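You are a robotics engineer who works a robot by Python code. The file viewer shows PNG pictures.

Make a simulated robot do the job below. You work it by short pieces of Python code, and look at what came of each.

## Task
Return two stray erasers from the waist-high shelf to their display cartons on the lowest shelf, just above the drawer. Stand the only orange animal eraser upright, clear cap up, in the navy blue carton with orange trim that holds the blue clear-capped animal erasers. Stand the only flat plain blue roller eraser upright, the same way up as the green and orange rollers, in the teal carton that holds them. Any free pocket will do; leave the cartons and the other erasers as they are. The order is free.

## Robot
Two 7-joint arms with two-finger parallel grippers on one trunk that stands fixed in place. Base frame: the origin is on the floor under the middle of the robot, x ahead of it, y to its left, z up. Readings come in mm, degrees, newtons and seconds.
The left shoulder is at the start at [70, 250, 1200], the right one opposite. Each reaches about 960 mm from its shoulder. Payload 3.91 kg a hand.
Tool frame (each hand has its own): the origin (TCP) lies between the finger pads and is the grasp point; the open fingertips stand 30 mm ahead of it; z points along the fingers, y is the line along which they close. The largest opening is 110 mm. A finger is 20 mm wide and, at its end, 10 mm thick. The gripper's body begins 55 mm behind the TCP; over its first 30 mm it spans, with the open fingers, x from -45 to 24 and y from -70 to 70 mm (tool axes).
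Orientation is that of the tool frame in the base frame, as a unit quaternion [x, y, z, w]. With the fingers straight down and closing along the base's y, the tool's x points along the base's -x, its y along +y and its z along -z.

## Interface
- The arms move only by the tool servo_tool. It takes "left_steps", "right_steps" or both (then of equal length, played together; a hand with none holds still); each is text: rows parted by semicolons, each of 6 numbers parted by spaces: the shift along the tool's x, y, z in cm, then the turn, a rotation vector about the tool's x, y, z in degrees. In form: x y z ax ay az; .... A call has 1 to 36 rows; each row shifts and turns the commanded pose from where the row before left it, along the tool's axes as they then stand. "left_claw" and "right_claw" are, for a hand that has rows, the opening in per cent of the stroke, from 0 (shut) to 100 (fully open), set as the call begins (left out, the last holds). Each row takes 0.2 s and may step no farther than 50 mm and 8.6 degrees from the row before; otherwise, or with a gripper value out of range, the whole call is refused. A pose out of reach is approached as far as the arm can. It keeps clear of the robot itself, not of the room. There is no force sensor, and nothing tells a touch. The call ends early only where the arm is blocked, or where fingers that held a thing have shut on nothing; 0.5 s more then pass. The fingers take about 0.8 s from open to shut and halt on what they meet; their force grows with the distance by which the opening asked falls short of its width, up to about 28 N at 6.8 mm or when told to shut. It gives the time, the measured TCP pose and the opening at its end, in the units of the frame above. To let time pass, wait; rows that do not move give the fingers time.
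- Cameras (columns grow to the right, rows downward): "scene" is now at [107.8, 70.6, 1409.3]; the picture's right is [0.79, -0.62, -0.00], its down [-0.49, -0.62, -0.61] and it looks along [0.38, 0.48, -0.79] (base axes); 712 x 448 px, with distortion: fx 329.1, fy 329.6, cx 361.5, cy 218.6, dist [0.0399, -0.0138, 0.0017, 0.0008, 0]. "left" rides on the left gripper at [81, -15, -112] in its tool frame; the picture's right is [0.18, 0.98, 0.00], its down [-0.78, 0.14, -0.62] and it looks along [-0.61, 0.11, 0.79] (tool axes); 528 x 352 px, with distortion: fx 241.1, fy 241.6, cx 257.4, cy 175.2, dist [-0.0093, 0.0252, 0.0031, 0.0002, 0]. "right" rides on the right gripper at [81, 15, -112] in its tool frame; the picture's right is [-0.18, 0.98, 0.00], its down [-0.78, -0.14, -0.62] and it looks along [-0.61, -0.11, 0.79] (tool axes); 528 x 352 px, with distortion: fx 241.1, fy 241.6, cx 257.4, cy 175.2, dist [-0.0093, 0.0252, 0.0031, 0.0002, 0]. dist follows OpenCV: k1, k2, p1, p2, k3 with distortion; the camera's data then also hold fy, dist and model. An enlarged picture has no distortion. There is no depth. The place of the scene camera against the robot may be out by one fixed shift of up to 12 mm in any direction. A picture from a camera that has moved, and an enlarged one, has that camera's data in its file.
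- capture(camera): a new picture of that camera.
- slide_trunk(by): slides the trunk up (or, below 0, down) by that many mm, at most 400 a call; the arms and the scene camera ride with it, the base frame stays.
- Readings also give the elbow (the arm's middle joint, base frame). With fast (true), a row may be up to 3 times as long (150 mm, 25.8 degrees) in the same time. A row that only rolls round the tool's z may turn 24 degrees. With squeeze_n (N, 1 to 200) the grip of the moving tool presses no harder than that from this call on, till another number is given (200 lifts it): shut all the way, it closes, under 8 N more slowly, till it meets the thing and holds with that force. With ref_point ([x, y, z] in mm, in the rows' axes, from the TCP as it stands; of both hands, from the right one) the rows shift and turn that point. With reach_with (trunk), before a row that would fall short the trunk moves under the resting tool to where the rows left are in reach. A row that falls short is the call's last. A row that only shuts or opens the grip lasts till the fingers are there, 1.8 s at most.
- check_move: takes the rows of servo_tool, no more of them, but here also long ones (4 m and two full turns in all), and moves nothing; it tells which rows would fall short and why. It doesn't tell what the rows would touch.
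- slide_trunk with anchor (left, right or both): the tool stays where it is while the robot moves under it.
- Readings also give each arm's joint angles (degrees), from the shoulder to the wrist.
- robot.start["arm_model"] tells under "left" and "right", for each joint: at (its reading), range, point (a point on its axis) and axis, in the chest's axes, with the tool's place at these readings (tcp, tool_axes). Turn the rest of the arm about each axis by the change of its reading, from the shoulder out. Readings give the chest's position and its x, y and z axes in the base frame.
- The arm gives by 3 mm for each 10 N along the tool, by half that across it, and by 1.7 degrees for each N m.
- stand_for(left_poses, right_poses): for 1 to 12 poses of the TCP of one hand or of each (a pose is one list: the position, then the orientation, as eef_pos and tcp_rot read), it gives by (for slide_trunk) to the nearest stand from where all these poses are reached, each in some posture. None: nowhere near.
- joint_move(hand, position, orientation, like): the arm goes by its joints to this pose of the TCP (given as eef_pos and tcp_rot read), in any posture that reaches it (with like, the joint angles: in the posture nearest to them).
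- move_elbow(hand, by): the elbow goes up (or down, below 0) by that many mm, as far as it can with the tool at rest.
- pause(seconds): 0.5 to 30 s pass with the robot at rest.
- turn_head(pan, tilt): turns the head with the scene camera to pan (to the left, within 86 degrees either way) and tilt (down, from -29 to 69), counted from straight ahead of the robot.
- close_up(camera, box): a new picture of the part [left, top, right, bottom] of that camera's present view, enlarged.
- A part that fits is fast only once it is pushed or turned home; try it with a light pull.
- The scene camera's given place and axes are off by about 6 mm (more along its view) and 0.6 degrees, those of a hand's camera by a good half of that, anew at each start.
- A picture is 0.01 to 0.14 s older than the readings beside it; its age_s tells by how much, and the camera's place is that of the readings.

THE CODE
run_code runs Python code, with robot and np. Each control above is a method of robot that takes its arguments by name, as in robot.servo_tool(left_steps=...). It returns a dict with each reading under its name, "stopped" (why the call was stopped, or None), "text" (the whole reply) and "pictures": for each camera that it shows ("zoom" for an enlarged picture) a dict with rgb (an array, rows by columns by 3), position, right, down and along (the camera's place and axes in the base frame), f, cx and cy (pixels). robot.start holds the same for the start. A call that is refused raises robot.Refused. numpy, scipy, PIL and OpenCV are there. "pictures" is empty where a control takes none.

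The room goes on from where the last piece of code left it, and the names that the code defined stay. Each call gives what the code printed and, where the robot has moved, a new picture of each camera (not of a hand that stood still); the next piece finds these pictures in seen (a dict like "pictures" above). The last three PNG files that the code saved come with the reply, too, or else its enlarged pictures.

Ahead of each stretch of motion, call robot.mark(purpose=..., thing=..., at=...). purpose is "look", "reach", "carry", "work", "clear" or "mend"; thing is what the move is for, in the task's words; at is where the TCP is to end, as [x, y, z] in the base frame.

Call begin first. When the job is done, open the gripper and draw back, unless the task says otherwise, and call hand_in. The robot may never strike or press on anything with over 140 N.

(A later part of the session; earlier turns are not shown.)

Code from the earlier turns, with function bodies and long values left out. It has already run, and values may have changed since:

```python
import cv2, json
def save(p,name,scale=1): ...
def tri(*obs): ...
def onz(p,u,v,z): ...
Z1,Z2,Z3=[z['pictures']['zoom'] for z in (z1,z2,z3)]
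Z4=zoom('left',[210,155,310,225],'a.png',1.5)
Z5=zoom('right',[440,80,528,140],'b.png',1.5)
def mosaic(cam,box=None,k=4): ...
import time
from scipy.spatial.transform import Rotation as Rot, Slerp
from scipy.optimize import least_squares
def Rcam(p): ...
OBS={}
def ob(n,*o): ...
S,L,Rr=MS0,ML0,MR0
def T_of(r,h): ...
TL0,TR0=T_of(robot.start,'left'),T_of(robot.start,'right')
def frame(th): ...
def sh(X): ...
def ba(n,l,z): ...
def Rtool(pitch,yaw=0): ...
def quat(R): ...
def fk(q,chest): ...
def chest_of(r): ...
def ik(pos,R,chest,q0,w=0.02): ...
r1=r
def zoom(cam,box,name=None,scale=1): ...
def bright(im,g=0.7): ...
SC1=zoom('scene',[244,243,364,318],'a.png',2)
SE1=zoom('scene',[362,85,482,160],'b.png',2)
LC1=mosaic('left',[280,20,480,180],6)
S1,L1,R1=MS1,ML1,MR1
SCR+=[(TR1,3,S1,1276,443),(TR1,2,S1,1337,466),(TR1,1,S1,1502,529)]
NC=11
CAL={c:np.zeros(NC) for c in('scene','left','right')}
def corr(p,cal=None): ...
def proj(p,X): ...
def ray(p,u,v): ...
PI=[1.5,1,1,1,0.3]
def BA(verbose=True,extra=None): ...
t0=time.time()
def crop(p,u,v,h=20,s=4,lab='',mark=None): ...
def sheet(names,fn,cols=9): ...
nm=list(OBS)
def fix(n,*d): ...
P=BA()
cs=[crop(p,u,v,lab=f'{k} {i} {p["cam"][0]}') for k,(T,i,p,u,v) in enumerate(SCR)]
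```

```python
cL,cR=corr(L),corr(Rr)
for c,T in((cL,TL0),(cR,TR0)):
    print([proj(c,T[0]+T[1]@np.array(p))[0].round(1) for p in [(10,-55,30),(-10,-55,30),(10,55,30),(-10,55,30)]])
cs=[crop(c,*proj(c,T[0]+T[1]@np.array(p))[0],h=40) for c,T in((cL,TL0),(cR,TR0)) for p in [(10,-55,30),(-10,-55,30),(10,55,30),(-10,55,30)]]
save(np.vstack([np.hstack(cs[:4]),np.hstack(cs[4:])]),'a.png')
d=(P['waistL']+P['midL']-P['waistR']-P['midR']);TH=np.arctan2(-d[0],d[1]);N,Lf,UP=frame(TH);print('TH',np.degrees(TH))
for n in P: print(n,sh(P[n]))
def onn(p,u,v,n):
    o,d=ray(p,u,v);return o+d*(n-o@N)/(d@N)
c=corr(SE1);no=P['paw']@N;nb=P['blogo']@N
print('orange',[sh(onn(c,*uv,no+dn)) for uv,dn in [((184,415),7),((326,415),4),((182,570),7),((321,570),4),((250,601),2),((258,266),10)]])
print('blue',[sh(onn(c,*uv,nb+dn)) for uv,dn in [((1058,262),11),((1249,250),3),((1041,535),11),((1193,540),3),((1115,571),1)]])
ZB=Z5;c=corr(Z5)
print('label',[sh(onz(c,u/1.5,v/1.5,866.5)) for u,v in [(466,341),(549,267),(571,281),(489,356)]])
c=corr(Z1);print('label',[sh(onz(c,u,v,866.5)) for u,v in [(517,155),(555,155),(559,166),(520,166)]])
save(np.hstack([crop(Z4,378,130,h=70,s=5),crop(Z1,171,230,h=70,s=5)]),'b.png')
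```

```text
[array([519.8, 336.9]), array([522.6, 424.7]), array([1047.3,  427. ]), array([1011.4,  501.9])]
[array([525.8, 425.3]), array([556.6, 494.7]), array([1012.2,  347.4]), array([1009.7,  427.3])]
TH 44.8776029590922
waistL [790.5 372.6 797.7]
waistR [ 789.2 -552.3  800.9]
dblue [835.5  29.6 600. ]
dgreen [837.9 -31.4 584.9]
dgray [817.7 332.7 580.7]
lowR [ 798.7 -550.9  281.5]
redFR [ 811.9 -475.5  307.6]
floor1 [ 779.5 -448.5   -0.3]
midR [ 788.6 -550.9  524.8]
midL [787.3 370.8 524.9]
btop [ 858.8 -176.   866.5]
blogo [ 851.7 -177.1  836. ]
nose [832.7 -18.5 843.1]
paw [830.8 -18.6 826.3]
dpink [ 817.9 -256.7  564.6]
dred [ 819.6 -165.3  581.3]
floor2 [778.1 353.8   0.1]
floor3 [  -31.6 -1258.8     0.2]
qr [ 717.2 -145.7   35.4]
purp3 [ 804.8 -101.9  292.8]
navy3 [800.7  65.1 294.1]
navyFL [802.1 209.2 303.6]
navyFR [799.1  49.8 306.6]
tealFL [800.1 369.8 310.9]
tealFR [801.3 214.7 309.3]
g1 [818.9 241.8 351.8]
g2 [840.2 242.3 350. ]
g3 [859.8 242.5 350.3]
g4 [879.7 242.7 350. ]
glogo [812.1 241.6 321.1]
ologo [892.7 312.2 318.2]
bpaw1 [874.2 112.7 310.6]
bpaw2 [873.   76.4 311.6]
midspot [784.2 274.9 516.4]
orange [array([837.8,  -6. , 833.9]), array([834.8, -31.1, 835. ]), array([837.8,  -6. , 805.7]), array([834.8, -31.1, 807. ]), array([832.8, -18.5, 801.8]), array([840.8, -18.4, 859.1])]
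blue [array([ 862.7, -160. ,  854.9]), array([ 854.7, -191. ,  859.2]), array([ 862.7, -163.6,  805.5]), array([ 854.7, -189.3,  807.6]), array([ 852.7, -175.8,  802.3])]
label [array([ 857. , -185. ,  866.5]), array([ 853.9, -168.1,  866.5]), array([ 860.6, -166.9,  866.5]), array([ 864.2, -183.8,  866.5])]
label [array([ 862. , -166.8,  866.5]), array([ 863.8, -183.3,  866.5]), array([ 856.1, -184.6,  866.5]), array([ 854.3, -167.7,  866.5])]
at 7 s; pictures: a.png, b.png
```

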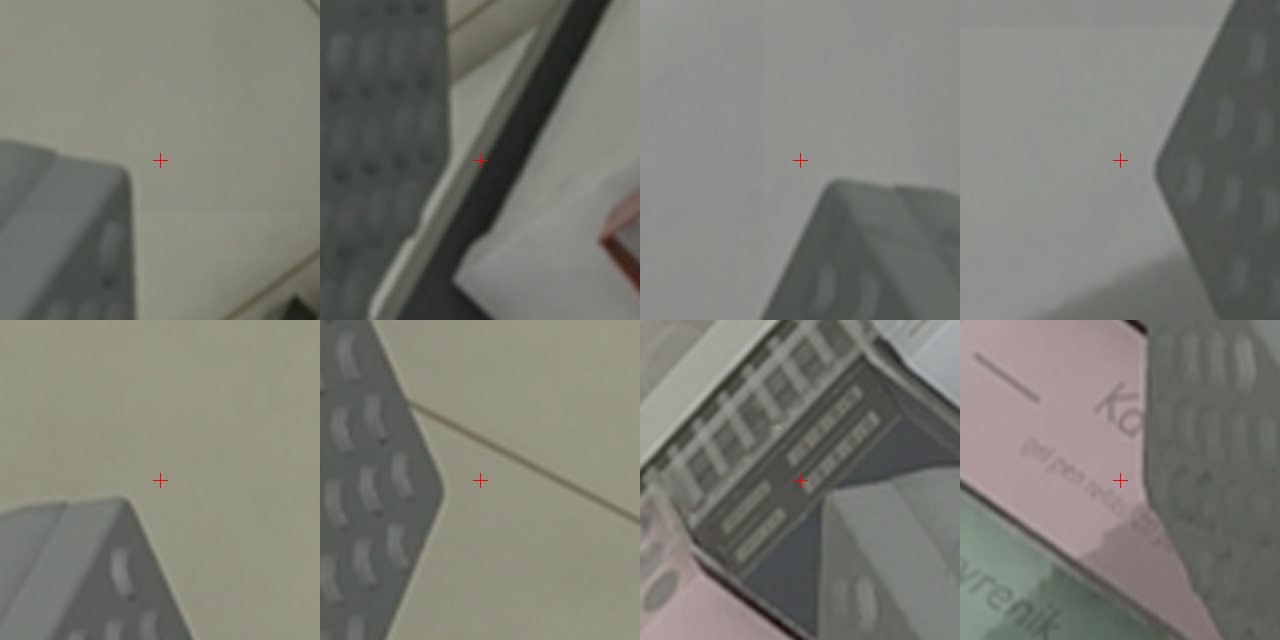

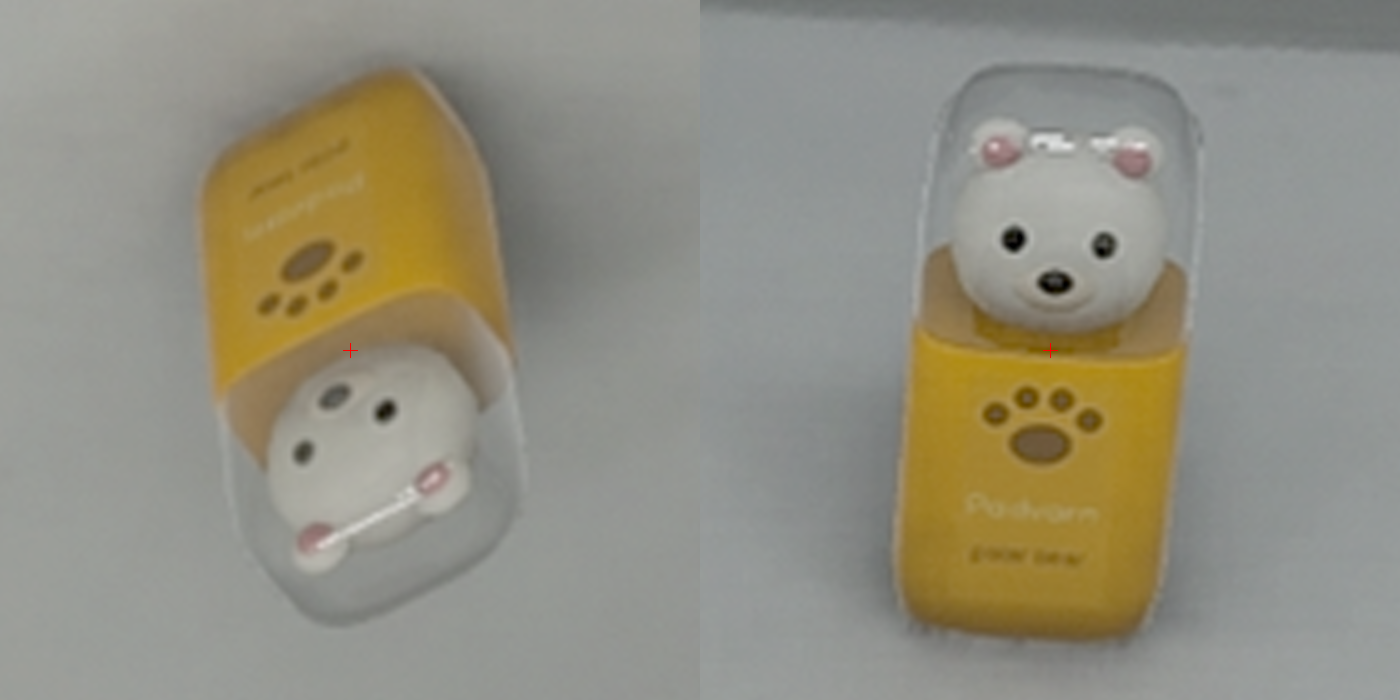

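```python
def yaw_of(c,a,b,z):
    d=sh(onz(c,*a,z))-sh(onz(c,*b,z));d=d*np.sign(d[1]);return round(float(np.degrees(np.arctan2(-d[0],d[1]))),1)
def onz(p,u,v,z):
    o,d=ray(p,u,v);return o+d*(z-o[2])/d[2]
f4=lambda u,v:(378+(u-350)/5,130+(v-350)/5);f1=lambda u,v:(171+(u-1050)/5,230+(v-350)/5)
print('orange yaw',yaw_of(corr(Z4),f4(433,480),f4(316,540),853),yaw_of(corr(Z4),f4(352,262),f4(269,305),829),yaw_of(corr(Z4),f4(385,410),f4(304,452),846),
 yaw_of(corr(Z1),f1(1000,150),f1(1133,160),853),yaw_of(corr(Z1),f1(995,413),f1(1089,420),829),yaw_of(corr(Z1),f1(1013,239),f1(1104,245),846))
def rows_of(T0,poses):
    p,R=T0;out=[]
    for p2,R2 in poses:
        d=R.T@(p2-p)/10;w=np.degrees(Rot.from_matrix(R.T@R2).as_rotvec())
        out.append(' '.join('%.4f'%v for v in list(d)+list(w)));p,R=p2,R2
    return '; '.join(out)
from scipy.special import comb
def path(T0,ctrl,R1,vmax=40,wmax=7.5,rs=(0,1),n=None,ramp=2):
    """Bezier through control points, slerp in orientation, eased at both ends"""
    pts=np.array([T0[0]]+list(ctrl));m=len(pts)-1;s=np.linspace(0,1,601)
    B=sum(comb(m,i)*(s**i*(1-s)**(m-i))[:,None]*pts[i] for i in range(m+1))
    ds=np.linalg.norm(np.diff(B,axis=0),axis=1);a=np.r_[0,np.cumsum(ds)];a=a/a[-1] if a[-1]>1e-6 else s
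    rv=Rot.from_matrix(T0[1].T@R1).as_rotvec();fr=np.clip((a-rs[0])/(rs[1]-rs[0]),0,1)
    cost=np.r_[0,np.cumsum(np.maximum(ds/vmax,np.diff(fr)*np.degrees(np.linalg.norm(rv))/wmax))]
    if n is None:
        n=1
        while np.minimum(1,np.minimum(np.arange(1,n+1),np.arange(n,0,-1))/(ramp+1)).sum()<cost[-1]: n+=1
    w=np.minimum(1,np.minimum(np.arange(1,n+1),np.arange(n,0,-1))/(ramp+1));u=np.cumsum(w)/w.sum()*cost[-1]
    return [(np.array([np.interp(k,cost,B[:,j]) for j in range(3)]),T0[1]@Rot.from_rotvec(rv*np.interp(k,cost,fr)).as_matrix()) for k in u]
HP=np.array([(x,y,30) for x in(-10,10) for y in(-65,65)]+[(x,y,z) for x in(-45,24) for y in(-70,70) for z in(-55,-110)]+[(x,y,z) for x in(60,115) for y in(-42,12) for z in(-92,-150)],float)
def sim(poses,r,every=2):
    q=np.array(r['left_joint angles']);ch=chest_of(r)
    for i,(p,R) in enumerate(poses):
        q,e=ik(p,R,ch,q,w=0.05);H=sh(p+HP@R.T)
        if i%every==0 or i==len(poses)-1: print(i,sh(p),'q',q.round(0),'e%.1f'%e,'elb',sh(fk(q,ch)[2][3]).round(0),'maxn tip/body/cam',H[:4,0].max(),H[4:12,0].max(),H[12:,0].max(),'z',H[:,2].min(),H[:,2].max())
cur=r1
Rg=Rtool(25,0);Gor=ba(839,-18.5,841);pre=Gor-Rg[:,2]*(15+75)
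T=T_of(cur,'left');print(np.degrees(Rot.from_matrix(T[1].T@Rg).magnitude()))
ps=path(T,[ba(640,60,830),pre-Rg[:,2]*50],pre_R:=Rg) if False else path(T,[ba(640,60,830),pre-Rg[:,2]*50,pre],Rg,wmax=8)
sim(ps,cur)
print(robot.check_move(left_steps=rows_of(T,ps))['text'])
```

```text
orange yaw 1.0 -0.0 1.4 -0.5 -0.0 0.7
142.5020285953065
0 [596.3  83.3 747.2] q [ -21.   86.   47.  124.  101. -115.   32.] e0.0 elb [513. 406. 784.] maxn tip/body/cam 651.0 677.7 563.4 z 715.6 898.6
2 [607.3  76.5 766.5] q [ -12.   94.   36.  122.  101. -115.   21.] e0.3 elb [523. 394. 834.] maxn tip/body/cam 669.7 686.3 578.6 z 727.3 924.9
4 [621.4  66.6 788.4] q [ -15.  102.   36.  121.   98. -114.    8.] e0.0 elb [527. 376. 888.] maxn tip/body/cam 690.2 691.7 595.9 z 741.9 954.6
6 [636.4  55.1 808.9] q [ -17.  108.   37.  120.   94. -114.   -5.] e0.0 elb [529. 356. 927.] maxn tip/body/cam 708.1 692.4 611.9 z 757.7 981.7
8 [652.3  42.5 828. ] q [ -18.  113.   37.  120.   88. -113.  -19.] e0.0 elb [529. 339. 955.] maxn tip/body/cam 724.3 692.9 629.2 z 775.0 1005.5
10 [669.3  29.  845.5] q [ -18.  116.   36.  120.   81. -110.  -33.] e0.0 elb [526. 327. 974.] maxn tip/body/cam 740.2 699.4 651.7 z 793.6 1025.5
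12 [687.6  15.  861.1] q [ -18.  118.   35.  120.   73. -106.  -48.] e0.0 elb [524. 322. 985.] maxn tip/body/cam 753.4 703.3 671.7 z 813.4 1041.3
14 [707.9   1.  874. ] q [ -17.  118.   33.  121.   66. -100.  -62.] e0.0 elb [521. 322. 988.] maxn tip/body/cam 765.0 706.2 689.4 z 833.0 1052.1
16 [731.2 -11.9 882.1] q [-15. 117.  30. 120.  58. -92. -77.] e0.0 elb [520. 330. 982.] maxn tip/body/cam 776.4 710.5 706.2 z 850.0 1055.9
18 [753.1 -18.3 880.7] q [-14. 114.  27. 120.  52. -84. -89.] e0.0 elb [520. 343. 966.] maxn tip/body/cam 787.0 716.5 720.2 z 857.2 1049.5
19 [757.4 -18.5 879. ] q [-13. 114.  26. 120.  51. -83. -92.] e0.0 elb [520. 346. 961.] maxn tip/body/cam 788.8 717.7 722.7 z 857.3 1046.7
left hand would fall short: row 3, 4, 5, 6, 7, 8, 9, 10, 11, 12, 13, 14, 15, 16, 17, 18, 19 (row 3: joint 6 at its end (1 is at the shoulder); short by 13.0 mm and 7.0 degrees; another posture of the arm reaches the last pose; with reach_with the robot looks for a place from which the rows are in reach)
at 7 s; pictures: scene
```

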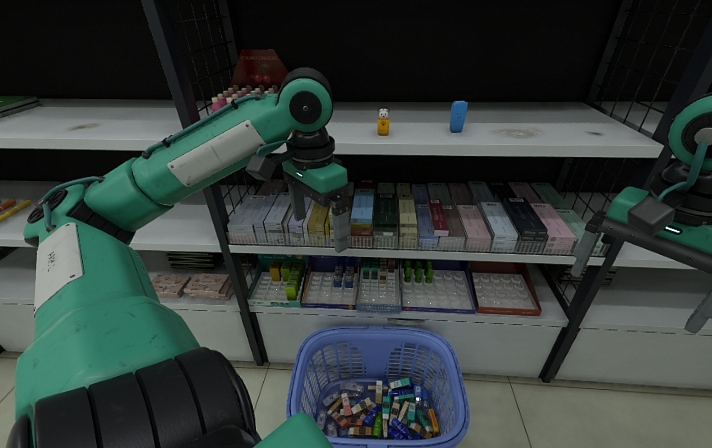

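```python
print('upper shelf',sh(onn(corr(S),700,179,788)),sh(onn(corr(S),700,213,788)),'mid',sh(onn(corr(S1),400,502,788)),sh(onn(corr(S1),400,525,788)))
q0=np.array(cur['left_joint angles']);ch=chest_of(cur)
q1,e=ik(pre,Rg,ch,q0,w=0.05);print(q1.round(0),e)
def jpath(r,q1,Tend,n,ramp=2):
    q0=np.array(r['left_joint angles']);ch=chest_of(r);T0=T_of(r,'left')
    w=np.minimum(1,np.minimum(np.arange(1,n+1),np.arange(n,0,-1))/(ramp+1));u=np.cumsum(w)/w.sum()
    a=fk(q0,ch);out=[]
    for k in u:
        p,R,_=fk(q0+(q1-q0)*k,ch);out.append((p+(T0[0]-a[0])*(1-k),Rot.from_matrix(R).as_matrix()))
    out[-1]=Tend;return out
ps=jpath(cur,q1,(pre,Rg),20)
sim(ps,cur);rows=rows_of(T,ps)
print(max(np.linalg.norm([float(v) for v in x.split()[3:]]) for x in rows.split(';')))
print(robot.check_move(left_steps=rows)['text'])
```

```text
upper shelf [ 788.   -32.6 1080.3] [ 788.   -35.2 1056.8] mid [788.  150.9 523.6] [788.  153.3 498.2]
[-10. 116.  22. 120.  52. -80. -89.] 0.09775964767555628
0 [597.7  82.  744. ] q [ -20.   85.   47.  125.  100. -114.   32.] e0.0 elb [511. 407. 778.] maxn tip/body/cam 652.6 678.4 563.6 z 712.9 893.4
2 [615.3  70.1 749.1] q [ -21.   88.   46.  124.   96. -111.   20.] e0.0 elb [517. 403. 797.] maxn tip/body/cam 678.6 691.5 582.5 z 712.0 895.9
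4 [636.7  57.  757.1] q [ -21.   91.   45.  124.   90. -107.    7.] e0.0 elb [522. 396. 819.] maxn tip/body/cam 706.5 702.4 606.6 z 712.5 901.9
6 [657.9  44.9 767.4] q [ -22.   95.   44.  123.   85. -104.   -7.] e0.0 elb [527. 389. 838.] maxn tip/body/cam 730.0 707.9 630.6 z 716.3 911.5
8 [678.5  33.6 780.4] q [ -23.   97.   44.  123.   79. -101.  -21.] e0.0 elb [531. 381. 856.] maxn tip/body/cam 750.7 716.9 659.9 z 723.0 930.4
10 [698.1  22.9 795.8] q [-23. 100.  43. 122.  73. -98. -35.] e0.0 elb [534. 373. 872.] maxn tip/body/cam 767.6 726.5 689.7 z 735.3 955.0
12 [716.2  12.5 813.8] q [-23. 103.  42. 122.  66. -96. -50.] e0.0 elb [536. 366. 888.] maxn tip/body/cam 778.8 730.2 712.0 z 754.5 982.4
14 [732.4   2.3 833.9] q [-22. 105.  40. 121.  60. -93. -65.] e0.0 elb [536. 359. 902.] maxn tip/body/cam 785.2 728.8 725.1 z 781.5 1009.3
16 [746.2  -8.  855.8] q [-21. 107.  38. 121.  54. -90. -80.] e0.0 elb [536. 353. 917.] maxn tip/body/cam 788.0 724.0 728.4 z 816.2 1031.9
18 [755.7 -16.8 875.1] q [-20. 109.  36. 120.  49. -87. -92.] e0.0 elb [534. 348. 930.] maxn tip/body/cam 788.8 718.8 724.1 z 850.0 1044.9
19 [757.4 -18.5 879. ] q [-20. 110.  36. 120.  49. -87. -95.] e0.0 elb [533. 348. 932.] maxn tip/body/cam 788.8 717.7 722.7 z 857.3 1046.7
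9.236321459867018
every row is in reach
at 7 s; pictures: scene
```

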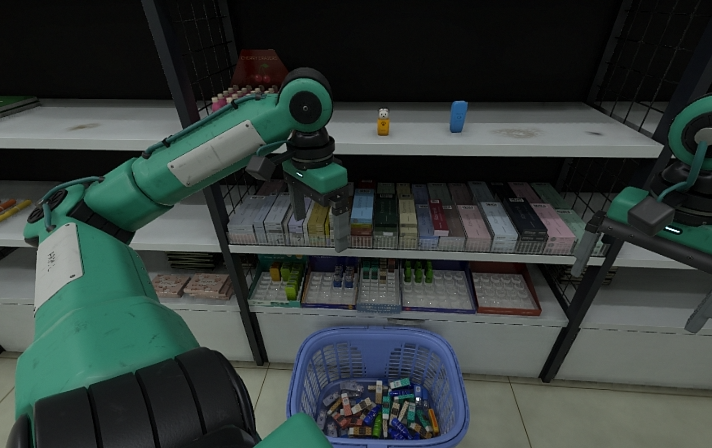

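```python
ps=jpath(cur,q1,(pre,Rg),22)
n=len(ps)
ps=[(p+np.sin(np.pi*((i+1)/n)**1.5)**2*(-22*N+28*UP),R) for i,(p,R) in enumerate(ps)]
sim(ps,cur);rows=rows_of(T,ps)
print(max(np.linalg.norm([float(v) for v in x.split()[3:]]) for x in rows.split(';')))
print(robot.check_move(left_steps=rows)['text'])
```

```text
0 [597.3  82.2 744. ] q [ -20.   85.   47.  125.  101. -114.   32.] e0.0 elb [511. 408. 777.] maxn tip/body/cam 652.1 678.1 563.2 z 712.9 893.4
2 [612.6  71.5 749.1] q [ -20.   88.   46.  124.   97. -111.   22.] e0.0 elb [516. 403. 795.] maxn tip/body/cam 675.1 689.6 579.6 z 712.8 896.2
4 [629.9  59.6 758.4] q [ -21.   91.   45.  124.   92. -108.   10.] e0.0 elb [521. 397. 816.] maxn tip/body/cam 698.8 698.2 599.2 z 715.3 903.6
6 [645.3  48.5 772.1] q [ -21.   94.   45.  124.   88. -106.   -2.] e0.0 elb [526. 390. 836.] maxn tip/body/cam 717.2 700.6 617.2 z 722.7 916.3
8 [658.6  38.1 789.9] q [ -21.   97.   45.  124.   83. -104.  -14.] e0.0 elb [529. 383. 855.] maxn tip/body/cam 730.5 699.5 634.7 z 734.8 937.0
10 [670.8  28.2 810.3] q [ -21.  100.   45.  123.   79. -103.  -27.] e0.0 elb [531. 376. 873.] maxn tip/body/cam 742.2 704.8 657.9 z 750.8 964.6
12 [684.   18.7 830.2] q [ -21.  102.   45.  123.   74. -101.  -40.] e0.0 elb [533. 369. 890.] maxn tip/body/cam 751.2 707.1 678.1 z 769.5 993.2
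14 [700.2   9.5 846.5] q [-20. 105.  44. 123.  68. -98. -54.] e0.0 elb [533. 363. 903.] maxn tip/body/cam 760.1 709.1 695.8 z 788.7 1017.6
16 [719.6   0.2 858.2] q [-20. 106.  42. 122.  62. -95. -68.] e0.0 elb [534. 357. 913.] maxn tip/body/cam 770.3 712.4 710.8 z 807.9 1034.3
18 [740.   -9.1 867.5] q [-21. 108.  39. 121.  55. -91. -82.] e0.0 elb [534. 352. 921.] maxn tip/body/cam 780.7 716.0 720.8 z 829.5 1043.3
20 [754.9 -17.  876.7] q [-20. 109.  37. 120.  49. -87. -93.] e0.0 elb [534. 348. 929.] maxn tip/body/cam 787.8 717.7 723.0 z 852.0 1046.3
21 [757.4 -18.5 879. ] q [-20. 109.  36. 120.  48. -87. -95.] e0.0 elb [534. 348. 931.] maxn tip/body/cam 788.8 717.7 722.7 z 857.3 1046.7
8.329090798520568
every row is in reach
at 7 s; pictures: scene
```

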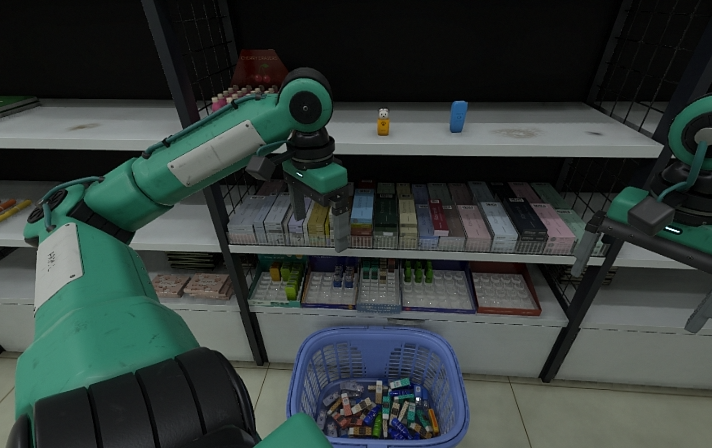

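```python
fl=lambda X:[round(float(v),1) for v in X]
def go(ps,T0=None,**kw):
    global cur,CMD
    cur=robot.servo_tool(left_steps=rows_of(T0 or T_of(cur,'left'),ps),**kw);CMD=ps[-1]
    p,R=T_of(cur,'left')
    print('stopped',cur['stopped'],'t',cur['t'],'tcp',sh(p),'err',sh(p-CMD[0]),'rot err',sh(np.degrees(Rot.from_matrix(R@CMD[1].T).as_rotvec())*10)/10,'open',cur['left_opening'],'q',cur['left_joint angles'],'elbow',sh(cur['left_elbow']),'chest',cur['chest position'])
robot.mark(purpose='reach',thing='orange animal eraser',at=fl(Gor-Rg[:,2]*15))
go(ps,left_claw=48)
LO2=zoom('left',[205,70,337,158],'a.png',2)
print(proj(corr(LO2),[P['nose'],P['paw']]))
```

```text
stopped None t 11.9 tcp [756.6 -17.4 879.6] err [-0.9  1.1  0.6] rot err [ 0.13  0.11 -0.36] open 52.3 q [-19.5, 109.0, 36.7, 120.7, 48.7, -87.6, -95.7] elbow [535.1 354.  926.6] chest [3.3, 1.7, 798.4]
[[440.42765872 314.23980185]
 [413.95041241 432.71219028]]
at 12 s; pictures: scene, left, a.png
```

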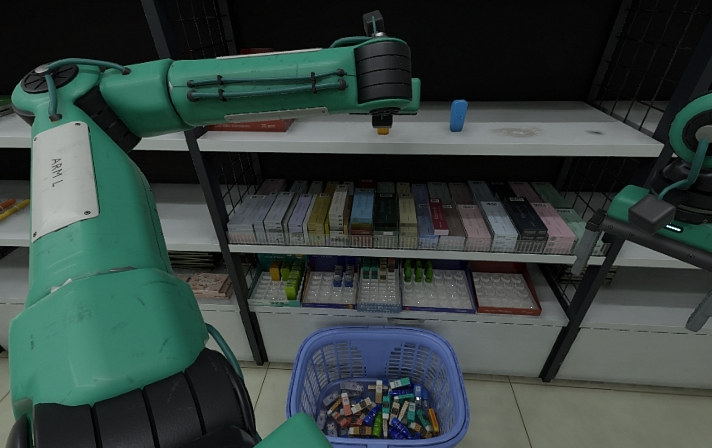

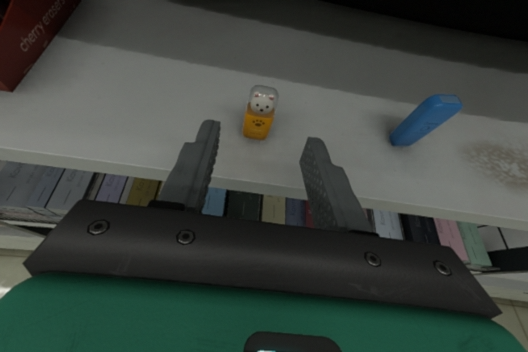

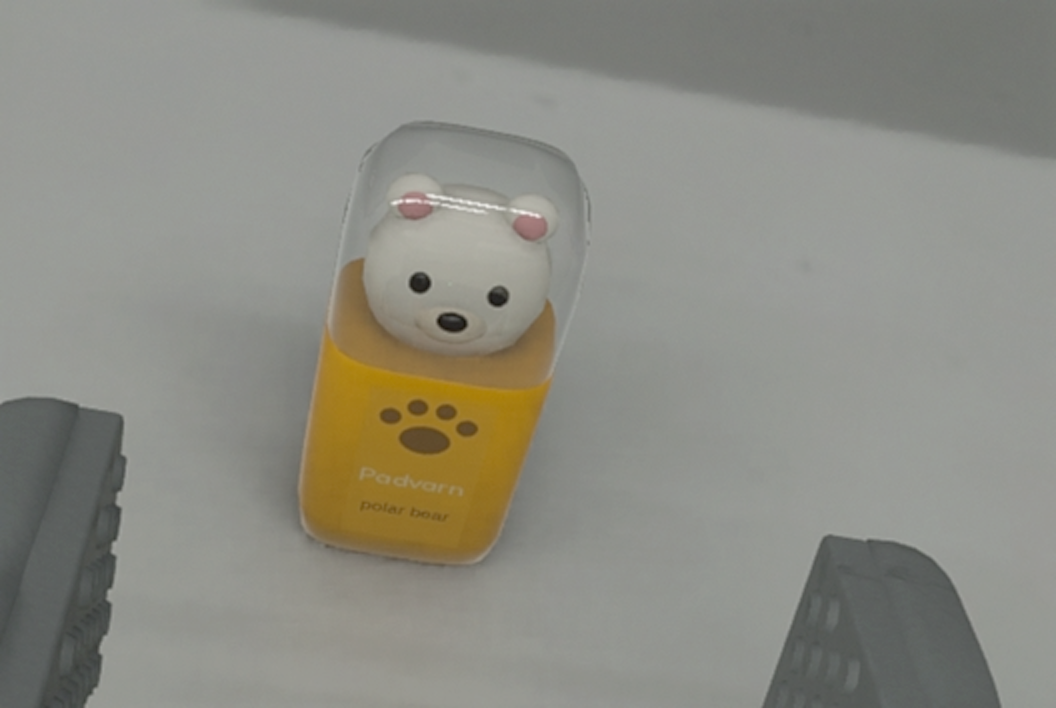

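```python
ob('nose',(LO2,452,322));ob('paw',(LO2,424.5,440))
LB2=zoom('left',[372,84,477,154],'a.png',2)
print(proj(corr(LB2),[P['btop'],P['blogo']]))
P=BA();print({k:sh(P[k]) for k in('nose','paw','btop','blogo','g1','navy3')})
c=corr(LO2)
print('yaw',yaw_of(c,(415,206),(530,226),853),yaw_of(c,(420,282),(498,296),846),yaw_of(c,(390,415),(467,428),829))
print('body top outline',[sh(onz(c,*uv,835.5)) for uv in[(329,325),(343,266),(553,372),(554,315),(435,380)]])
print('bottom front',sh(onz(c,395,558,801)))
```

```text
[[778.33909652 148.34508643]
 [531.37440266 441.31346012]]
scene [-8.43 -3.02  2.82 -0.33 -0.68  0.23 -0.56  0.26 -0.38 -0.1  -0.1 ]
left [-2.81 -1.26  9.71  0.1  -0.02 -0.24 -0.32  0.07  0.27 -0.06 -0.02]
right [ 0.38  0.98 -2.19  0.06  0.09 -0.3  -0.54 -0.02 -0.2  -0.16  0.06]
[ 23.  -65.   46.1  25.3] cost 17.273363959375267
big [('pl', array([-1.3, -0.6,  3.2,  0.3, -0.1, -0.8, -0.2,  0.1,  0.3, -0.1, -0.1]))]
{'nose': array([832.3, -19.4, 842.3]), 'paw': array([830.4, -19.5, 825.5]), 'btop': array([ 858.5, -176.6,  865.6]), 'blogo': array([ 851.3, -177.7,  835.1]), 'g1': array([818.3, 240.5, 351.7]), 'navy3': array([800.1,  64.1, 294. ])}
yaw 0.5 -0.0 -0.0
body top outline [array([835.2,  -7.3, 835.5]), array([843.7,  -7.9, 835.5]), array([834.1, -31.5, 835.5]), array([842. , -31.2, 835.5]), array([830.3, -19. , 835.5])]
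bottom front [832.  -19.8 801. ]
at 12 s; pictures: a.png
```

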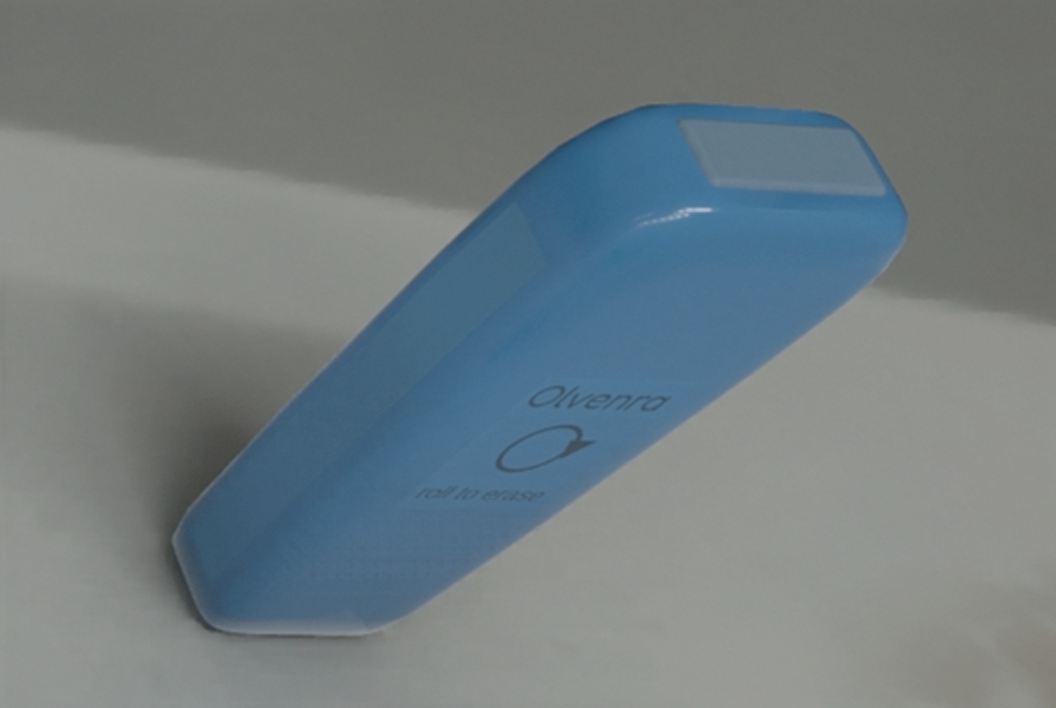

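```python
ob('btop',(LB2,783,157),);ob('blogo',(LB2,539,449))
Gor=ba(838.8,-19.5,840);tg=Gor-Rg[:,2]*16
robot.mark(purpose='reach',thing='orange animal eraser',at=fl(tg))
go(path(T_of(cur,'left'),[tg],Rg,vmax=22))
LO3=zoom('left',[192,105,324,193],'a.png',2);TO3=T_of(cur,'left')
print(proj(corr(LO3),[P['nose'],P['paw']]))
```

```text
stopped None t 13.5 tcp [825.7 -19.4 844.5] err [ 1.4  0.1 -2.3] rot err [ 0.28 -0.22  0.57] open 52.3 q [-26.7, 109.6, 35.2, 111.7, 43.8, -78.3, -95.5] elbow [547.5 335.7 922.5] chest [3.5, 1.7, 798.6]
[[550.11093723 460.95644625]
 [511.73077659 589.31912732]]
at 14 s; pictures: scene, left, a.png
```

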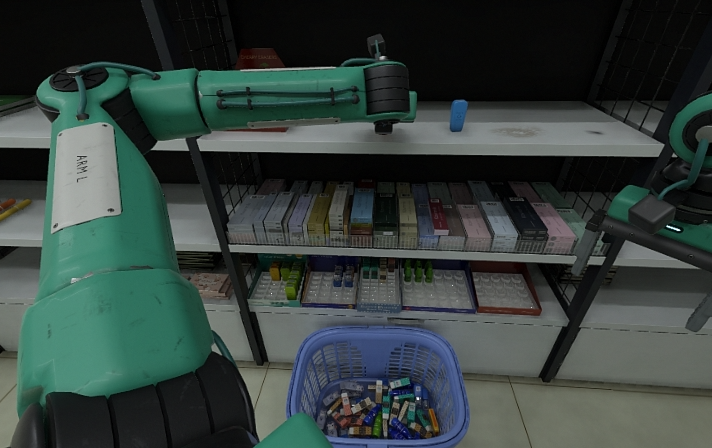

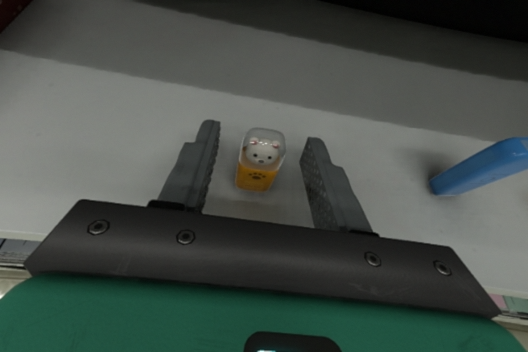

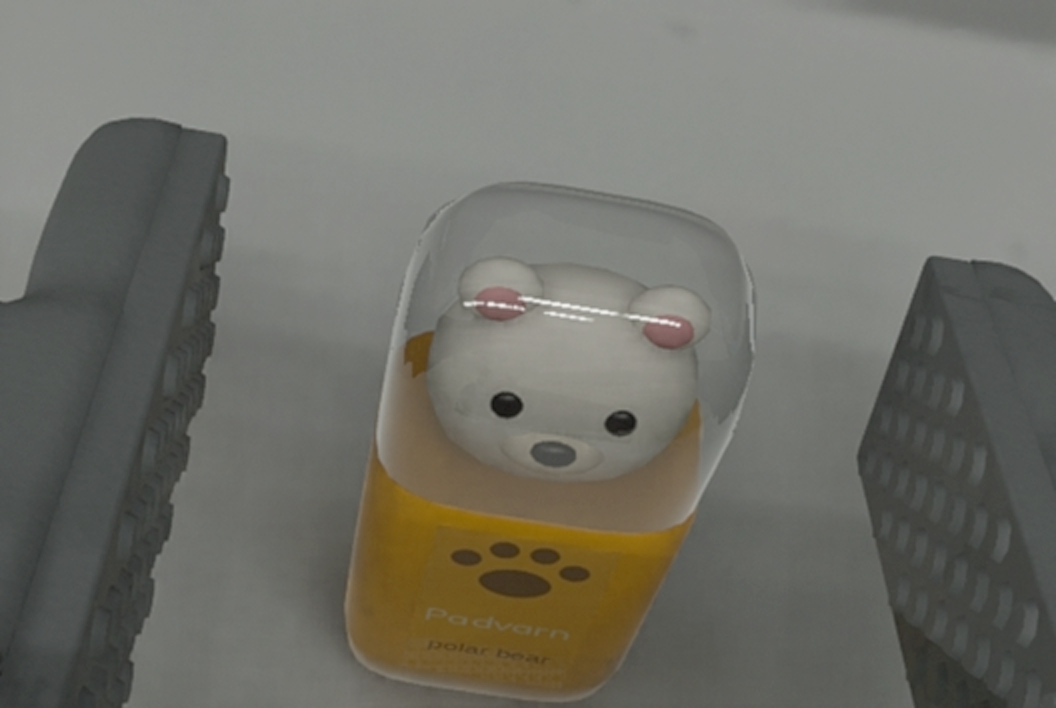

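```python
ob('nose',(LO3,552.5,454));ob('paw',(LO3,514.5,583.5))
go([T_of(cur,'left')],left_claw=0,squeeze_n=12)
LO4=zoom('left',[192,115,324,203],'a.png',2);TO4=T_of(cur,'left')
```

```text
stopped None t 15.3 tcp [825.  -20.1 846.1] err [-0.7 -0.7  1.6] rot err [-0.42  0.07 -0.02] open 24.6 q [-26.6, 109.5, 35.2, 111.7, 44.1, -78.2, -95.4] elbow [543.  335.5 919.4] chest [3.3, 1.6, 798.7]
at 15 s; pictures: scene, left, a.png
```

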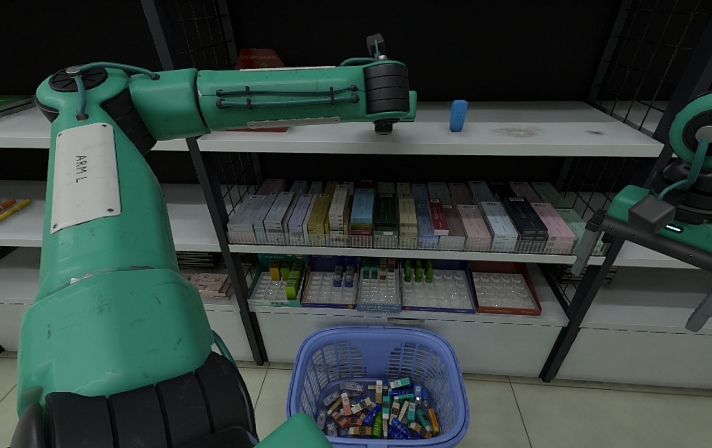

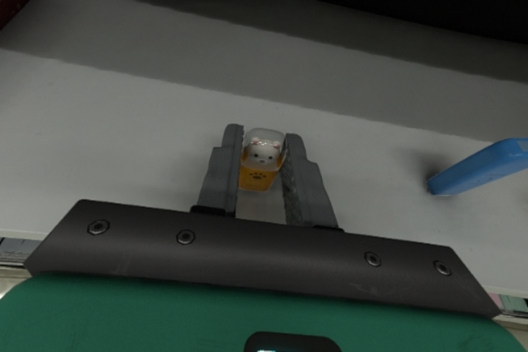

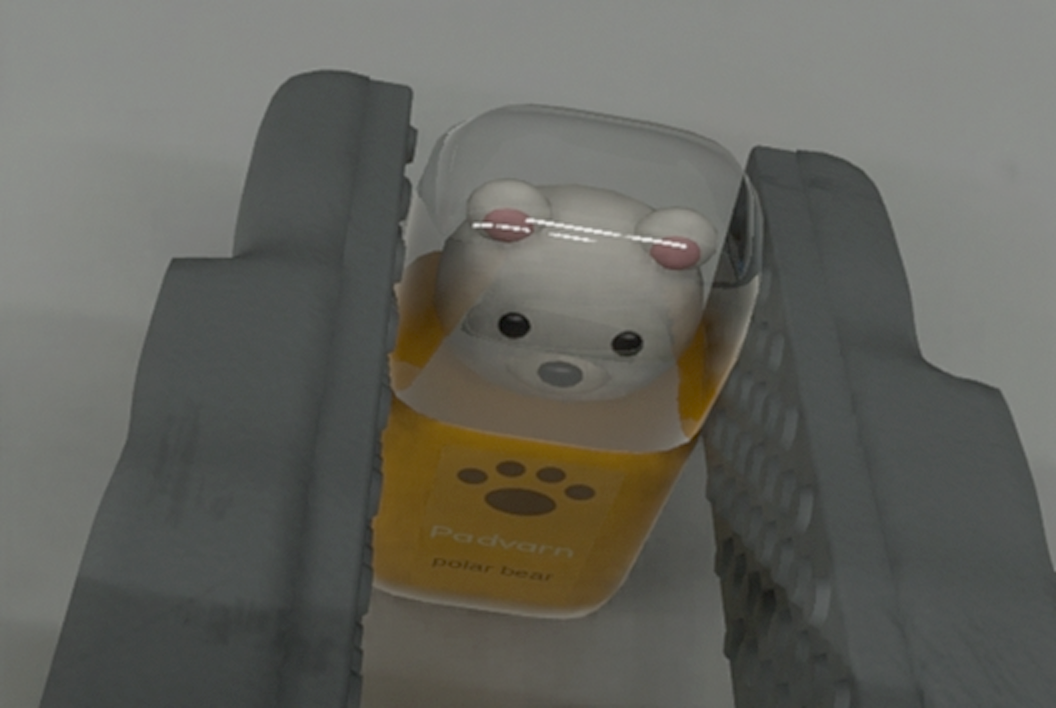

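```python
P=BA(False)
def ortho(p,z,n0,n1,l0,l1,s=6,g=0.7,grid=True,enh=False):
    nn,ll=np.meshgrid(np.arange(n1,n0,-1/s),np.arange(l1,l0,-1/s),indexing='ij')
    X=nn[...,None]*N+ll[...,None]*Lf+z*UP
    uv=proj(corr(p) if 'intr' not in p else p,X.reshape(-1,3)).reshape(nn.shape+(2,)).astype('float32')
    im=bright(cv2.remap(np.asarray(p['rgb']).astype('uint8'),uv[...,0],uv[...,1],cv2.INTER_CUBIC),g)
    if enh:
        f=cv2.GaussianBlur(im.astype(float),(0,0),1);b=cv2.GaussianBlur(f,(0,0),s*5);im=(b+enh*(f-b)).clip(0,255).astype('uint8')
    if grid:
        for n in range(int(np.ceil(n0/10)*10),int(n1),10):
            y=int((n1-n)*s);cv2.line(im,(0,y),(10,y),(255,255,0));cv2.putText(im,str(n),(12,y+4),0,.4,(255,255,0))
        for l in range(int(np.ceil(l0/10)*10),int(l1),10):
            x=int((l1-l)*s);cv2.line(im,(x,0),(x,10),(255,255,0));cv2.putText(im,str(l),(x-12,22),0,.4,(255,255,0))
    return im
save(np.hstack([ortho(p,300,790,950,45,215,s=4.5,enh=2.5) for p in(SC1,LC1)]),'a.png')
save(np.hstack([ortho(p,300,790,950,210,380,s=4.5,enh=2.5) for p in(SC1,LC1)]),'b.png')
for k in('nose','paw','btop','blogo','g1','g2','g3','g4','glogo','ologo','bpaw1','bpaw2','navy3','navyFL','navyFR','tealFL','tealFR'):print(k,sh(P[k]))
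```

```text
nose [833.1 -19.6 841.9]
paw [831.  -19.6 825.3]
btop [ 858.7 -176.6  865.5]
blogo [ 851.5 -177.7  835.1]
g1 [818.9 241.1 351.3]
g2 [840.1 241.5 349.5]
g3 [859.7 241.7 349.8]
g4 [879.6 241.9 349.5]
glogo [812.  240.8 320.6]
ologo [892.8 311.4 317.5]
bpaw1 [873.9 111.9 310.2]
bpaw2 [872.6  75.6 311.3]
navy3 [800.3  64.4 293.8]
navyFL [801.9 208.4 303.2]
navyFR [798.7  49.1 306.4]
tealFL [800.1 369.1 310.3]
tealFR [801.2 214.  308.8]
at 15 s; pictures: a.png, b.png
```

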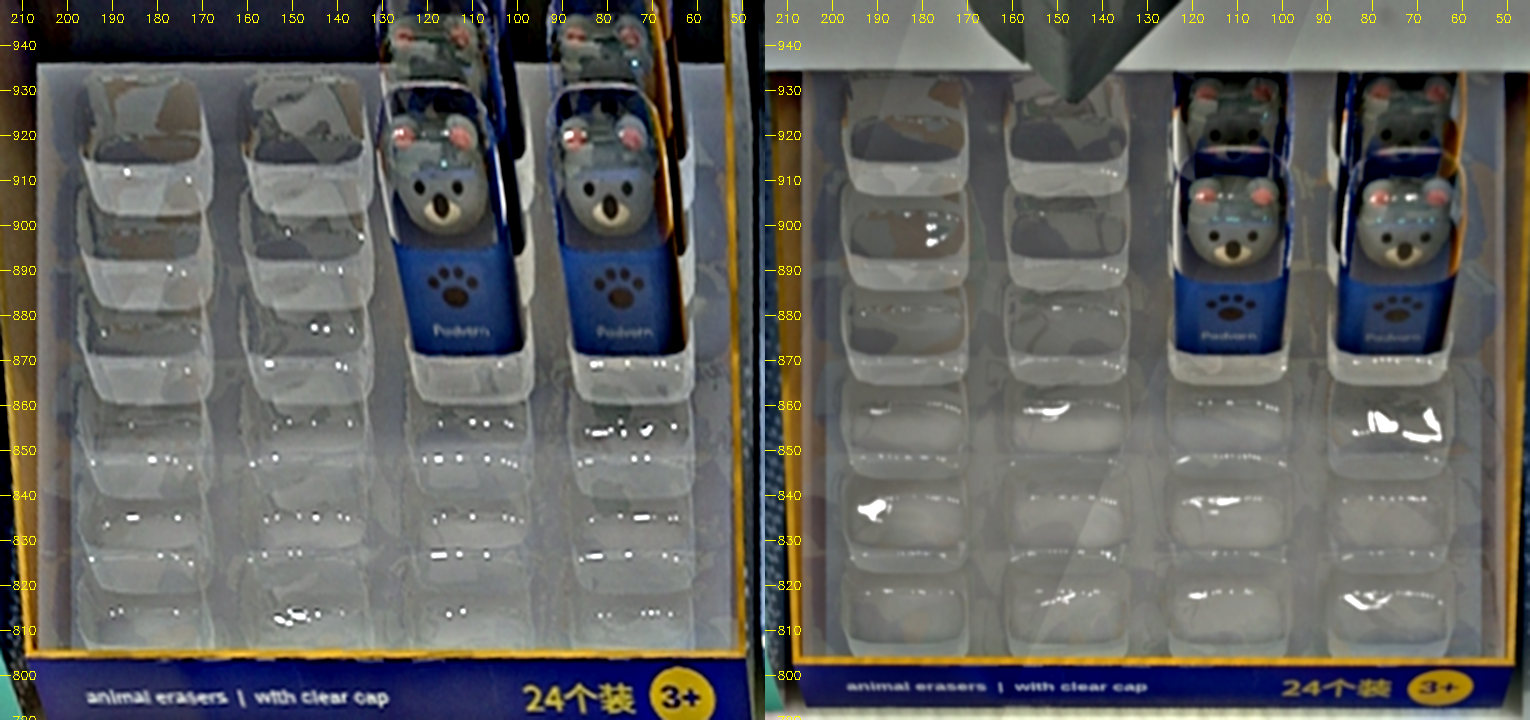

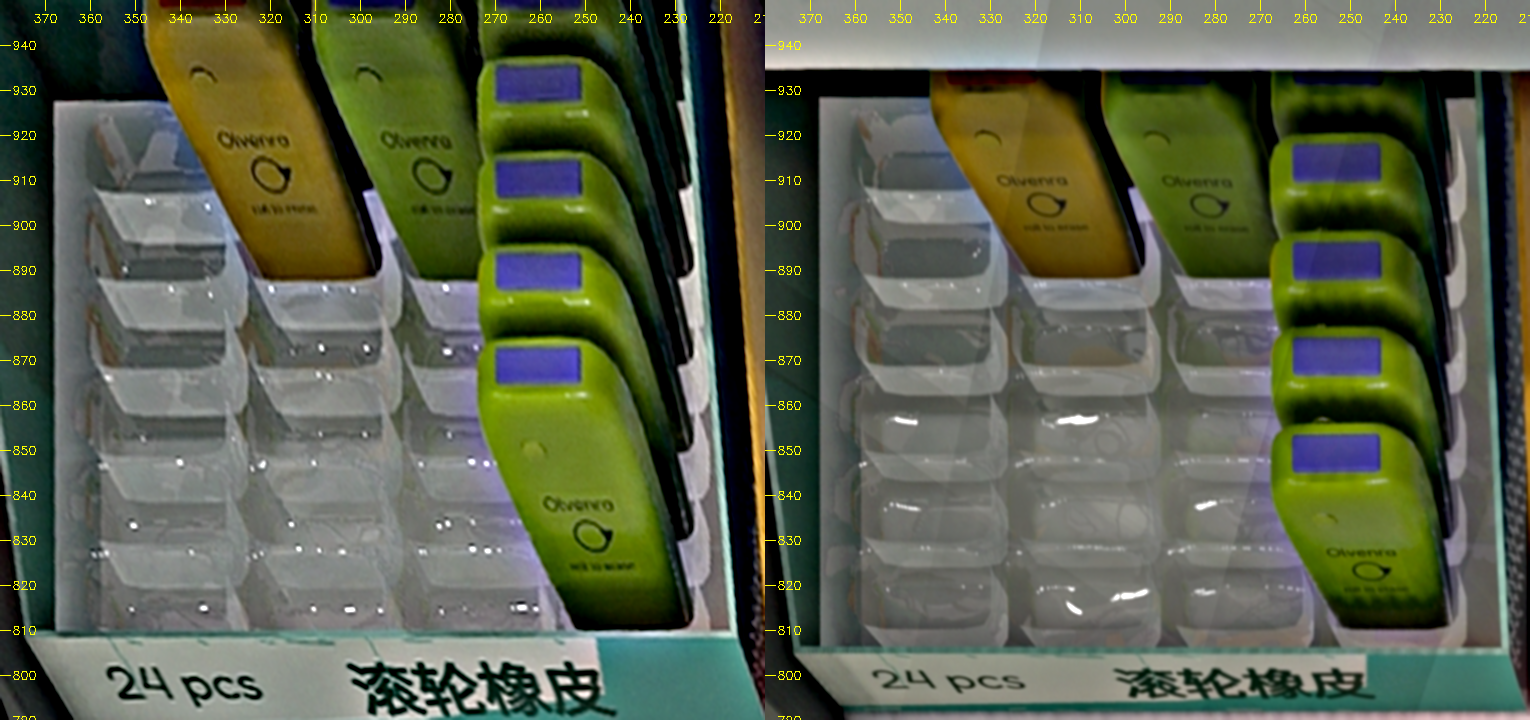

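```python
from scipy.interpolate import CubicSpline, PchipInterpolator
def spath(T0,wps,R1,vmax=45,wmax=7.5,rs=(0,1),ramp=3):
    pts=np.array([sh(T0[0])]+[np.array(w,float) for w in wps]);pts[0]=[T0[0]@N,T0[0]@Lf,T0[0][2]]
    t=np.r_[0,np.cumsum(np.linalg.norm(np.diff(pts,axis=0),axis=1))]
    B=PchipInterpolator(t,pts)(np.linspace(0,t[-1],801))@np.array([N,Lf,UP])
    ds=np.linalg.norm(np.diff(B,axis=0),axis=1);a=np.r_[0,np.cumsum(ds)];a/=a[-1]
    rv=Rot.from_matrix(T0[1].T@R1).as_rotvec();fr=np.clip((a-rs[0])/(rs[1]-rs[0]),0,1)
    cost=np.r_[0,np.cumsum(np.maximum(ds/vmax,np.diff(fr)*np.degrees(np.linalg.norm(rv))/wmax))]
    W=lambda n:np.minimum(1,np.minimum(np.arange(1,n+1),np.arange(n,0,-1))/(ramp+1))
    n=1
    while W(n).sum()<cost[-1]: n+=1
    u=np.cumsum(W(n))/W(n).sum()*cost[-1]
    return [(np.array([np.interp(k,cost,B[:,j]) for j in range(3)]),T0[1]@Rot.from_rotvec(rv*np.interp(k,cost,fr)).as_matrix()) for k in u]
def avgT(*Ts): return np.mean([t[0] for t in Ts],0),Rot.from_matrix([t[1] for t in Ts]).mean().as_matrix()
T=avgT(TO3,TO4,TO4)
ps=spath(T,[(817,-20,864),(770,-13,873),(725,10,830),(714,60,700),(716,120,500),(745,143,408),(802.5,148,374)],Rg)
print(len(ps));sim(ps,cur);print(robot.check_move(left_steps=rows_of(T,ps))['text'])
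```

```text
18
0 [822.2 -20.  856. ] q [-26. 110.  36. 111.  45. -78. -96.] e0.0 elb [544. 334. 926.] maxn tip/body/cam 854.2 783.0 787.1 z 834.4 1023.4
2 [773.7 -13.9 872.9] q [-21. 108.  37. 118.  47. -86. -96.] e0.0 elb [536. 348. 921.] maxn tip/body/cam 805.7 734.4 738.6 z 851.2 1040.3
4 [722.6  15.8 817.2] q [-19.  97.  34. 131.  39. -93. -95.] e0.0 elb [530. 382. 853.] maxn tip/body/cam 754.5 683.3 687.6 z 795.5 984.6
6 [714.8  47.4 736.1] q [-24.  83.  31. 136.  25. -92. -99.] e0.0 elb [505. 410. 756.] maxn tip/body/cam 746.6 675.4 679.8 z 714.4 903.6
8 [714.1  75.4 653.2] q [ -33.   71.   29.  136.   11.  -85. -101.] e0.0 elb [460. 433. 690.] maxn tip/body/cam 745.8 674.7 679.2 z 631.5 820.7
10 [714.8 100.7 569.5] q [-39.  64.  23. 132.  -1. -75. -97.] e0.0 elb [418. 449. 657.] maxn tip/body/cam 746.4 675.3 679.9 z 547.8 737.0
12 [717.2 124.  485.3] q [-39.  59.  15. 124. -12. -66. -92.] e0.0 elb [386. 452. 630.] maxn tip/body/cam 748.7 677.6 682.3 z 463.6 652.8
14 [746.5 143.3 406. ] q [-33.  54.   7. 111. -20. -56. -88.] e0.0 elb [377. 437. 596.] maxn tip/body/cam 777.9 706.8 711.6 z 384.3 573.6
16 [792.2 147.8 377.5] q [-26.  54.   2. 101. -20. -49. -88.] e0.0 elb [395. 416. 579.] maxn tip/body/cam 823.6 752.5 757.4 z 355.8 545.1
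17 [802.5 148.  374. ] q [-24.  54.   1.  99. -20. -48. -89.] e0.0 elb [400. 411. 577.] maxn tip/body/cam 833.9 762.8 767.7 z 352.3 541.6
every row is in reach
at 15 s; pictures: scene
```

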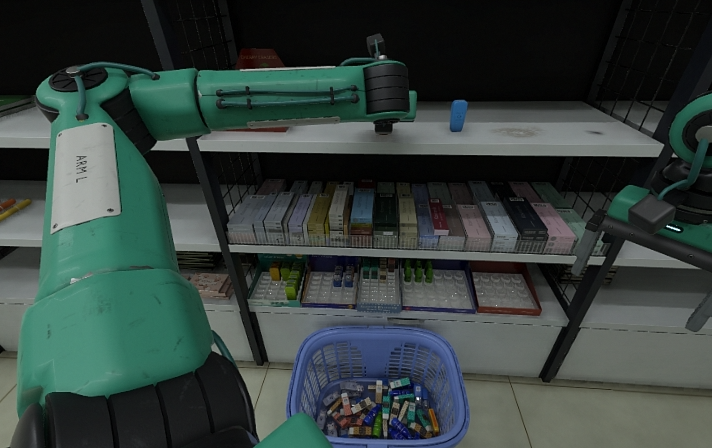

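```python
robot.mark(purpose='carry',thing='orange animal eraser',at=fl(ba(803.5,148,331)))
TG_or=T
go(ps,T0=T)
TN1=T_of(cur,'left')
LN1=zoom('left',[192,115,324,203],'b.png',2)
MN1=mosaic('left',[130,50,390,230],6);save(bright(MN1['rgb']),'a.png')
```

```text
stopped None t 19.3 tcp [798.8 147.2 375.6] err [-3.7 -0.8  1.6] rot err [-0.11 -0.14 -0.16] open 24.5 q [-24.8, 52.6, 3.3, 100.0, -20.2, -48.2, -90.1] elbow [394.1 411.8 574.1] chest [2.9, 1.7, 798.9]
at 19 s; pictures: scene, left, b.png, a.png
```

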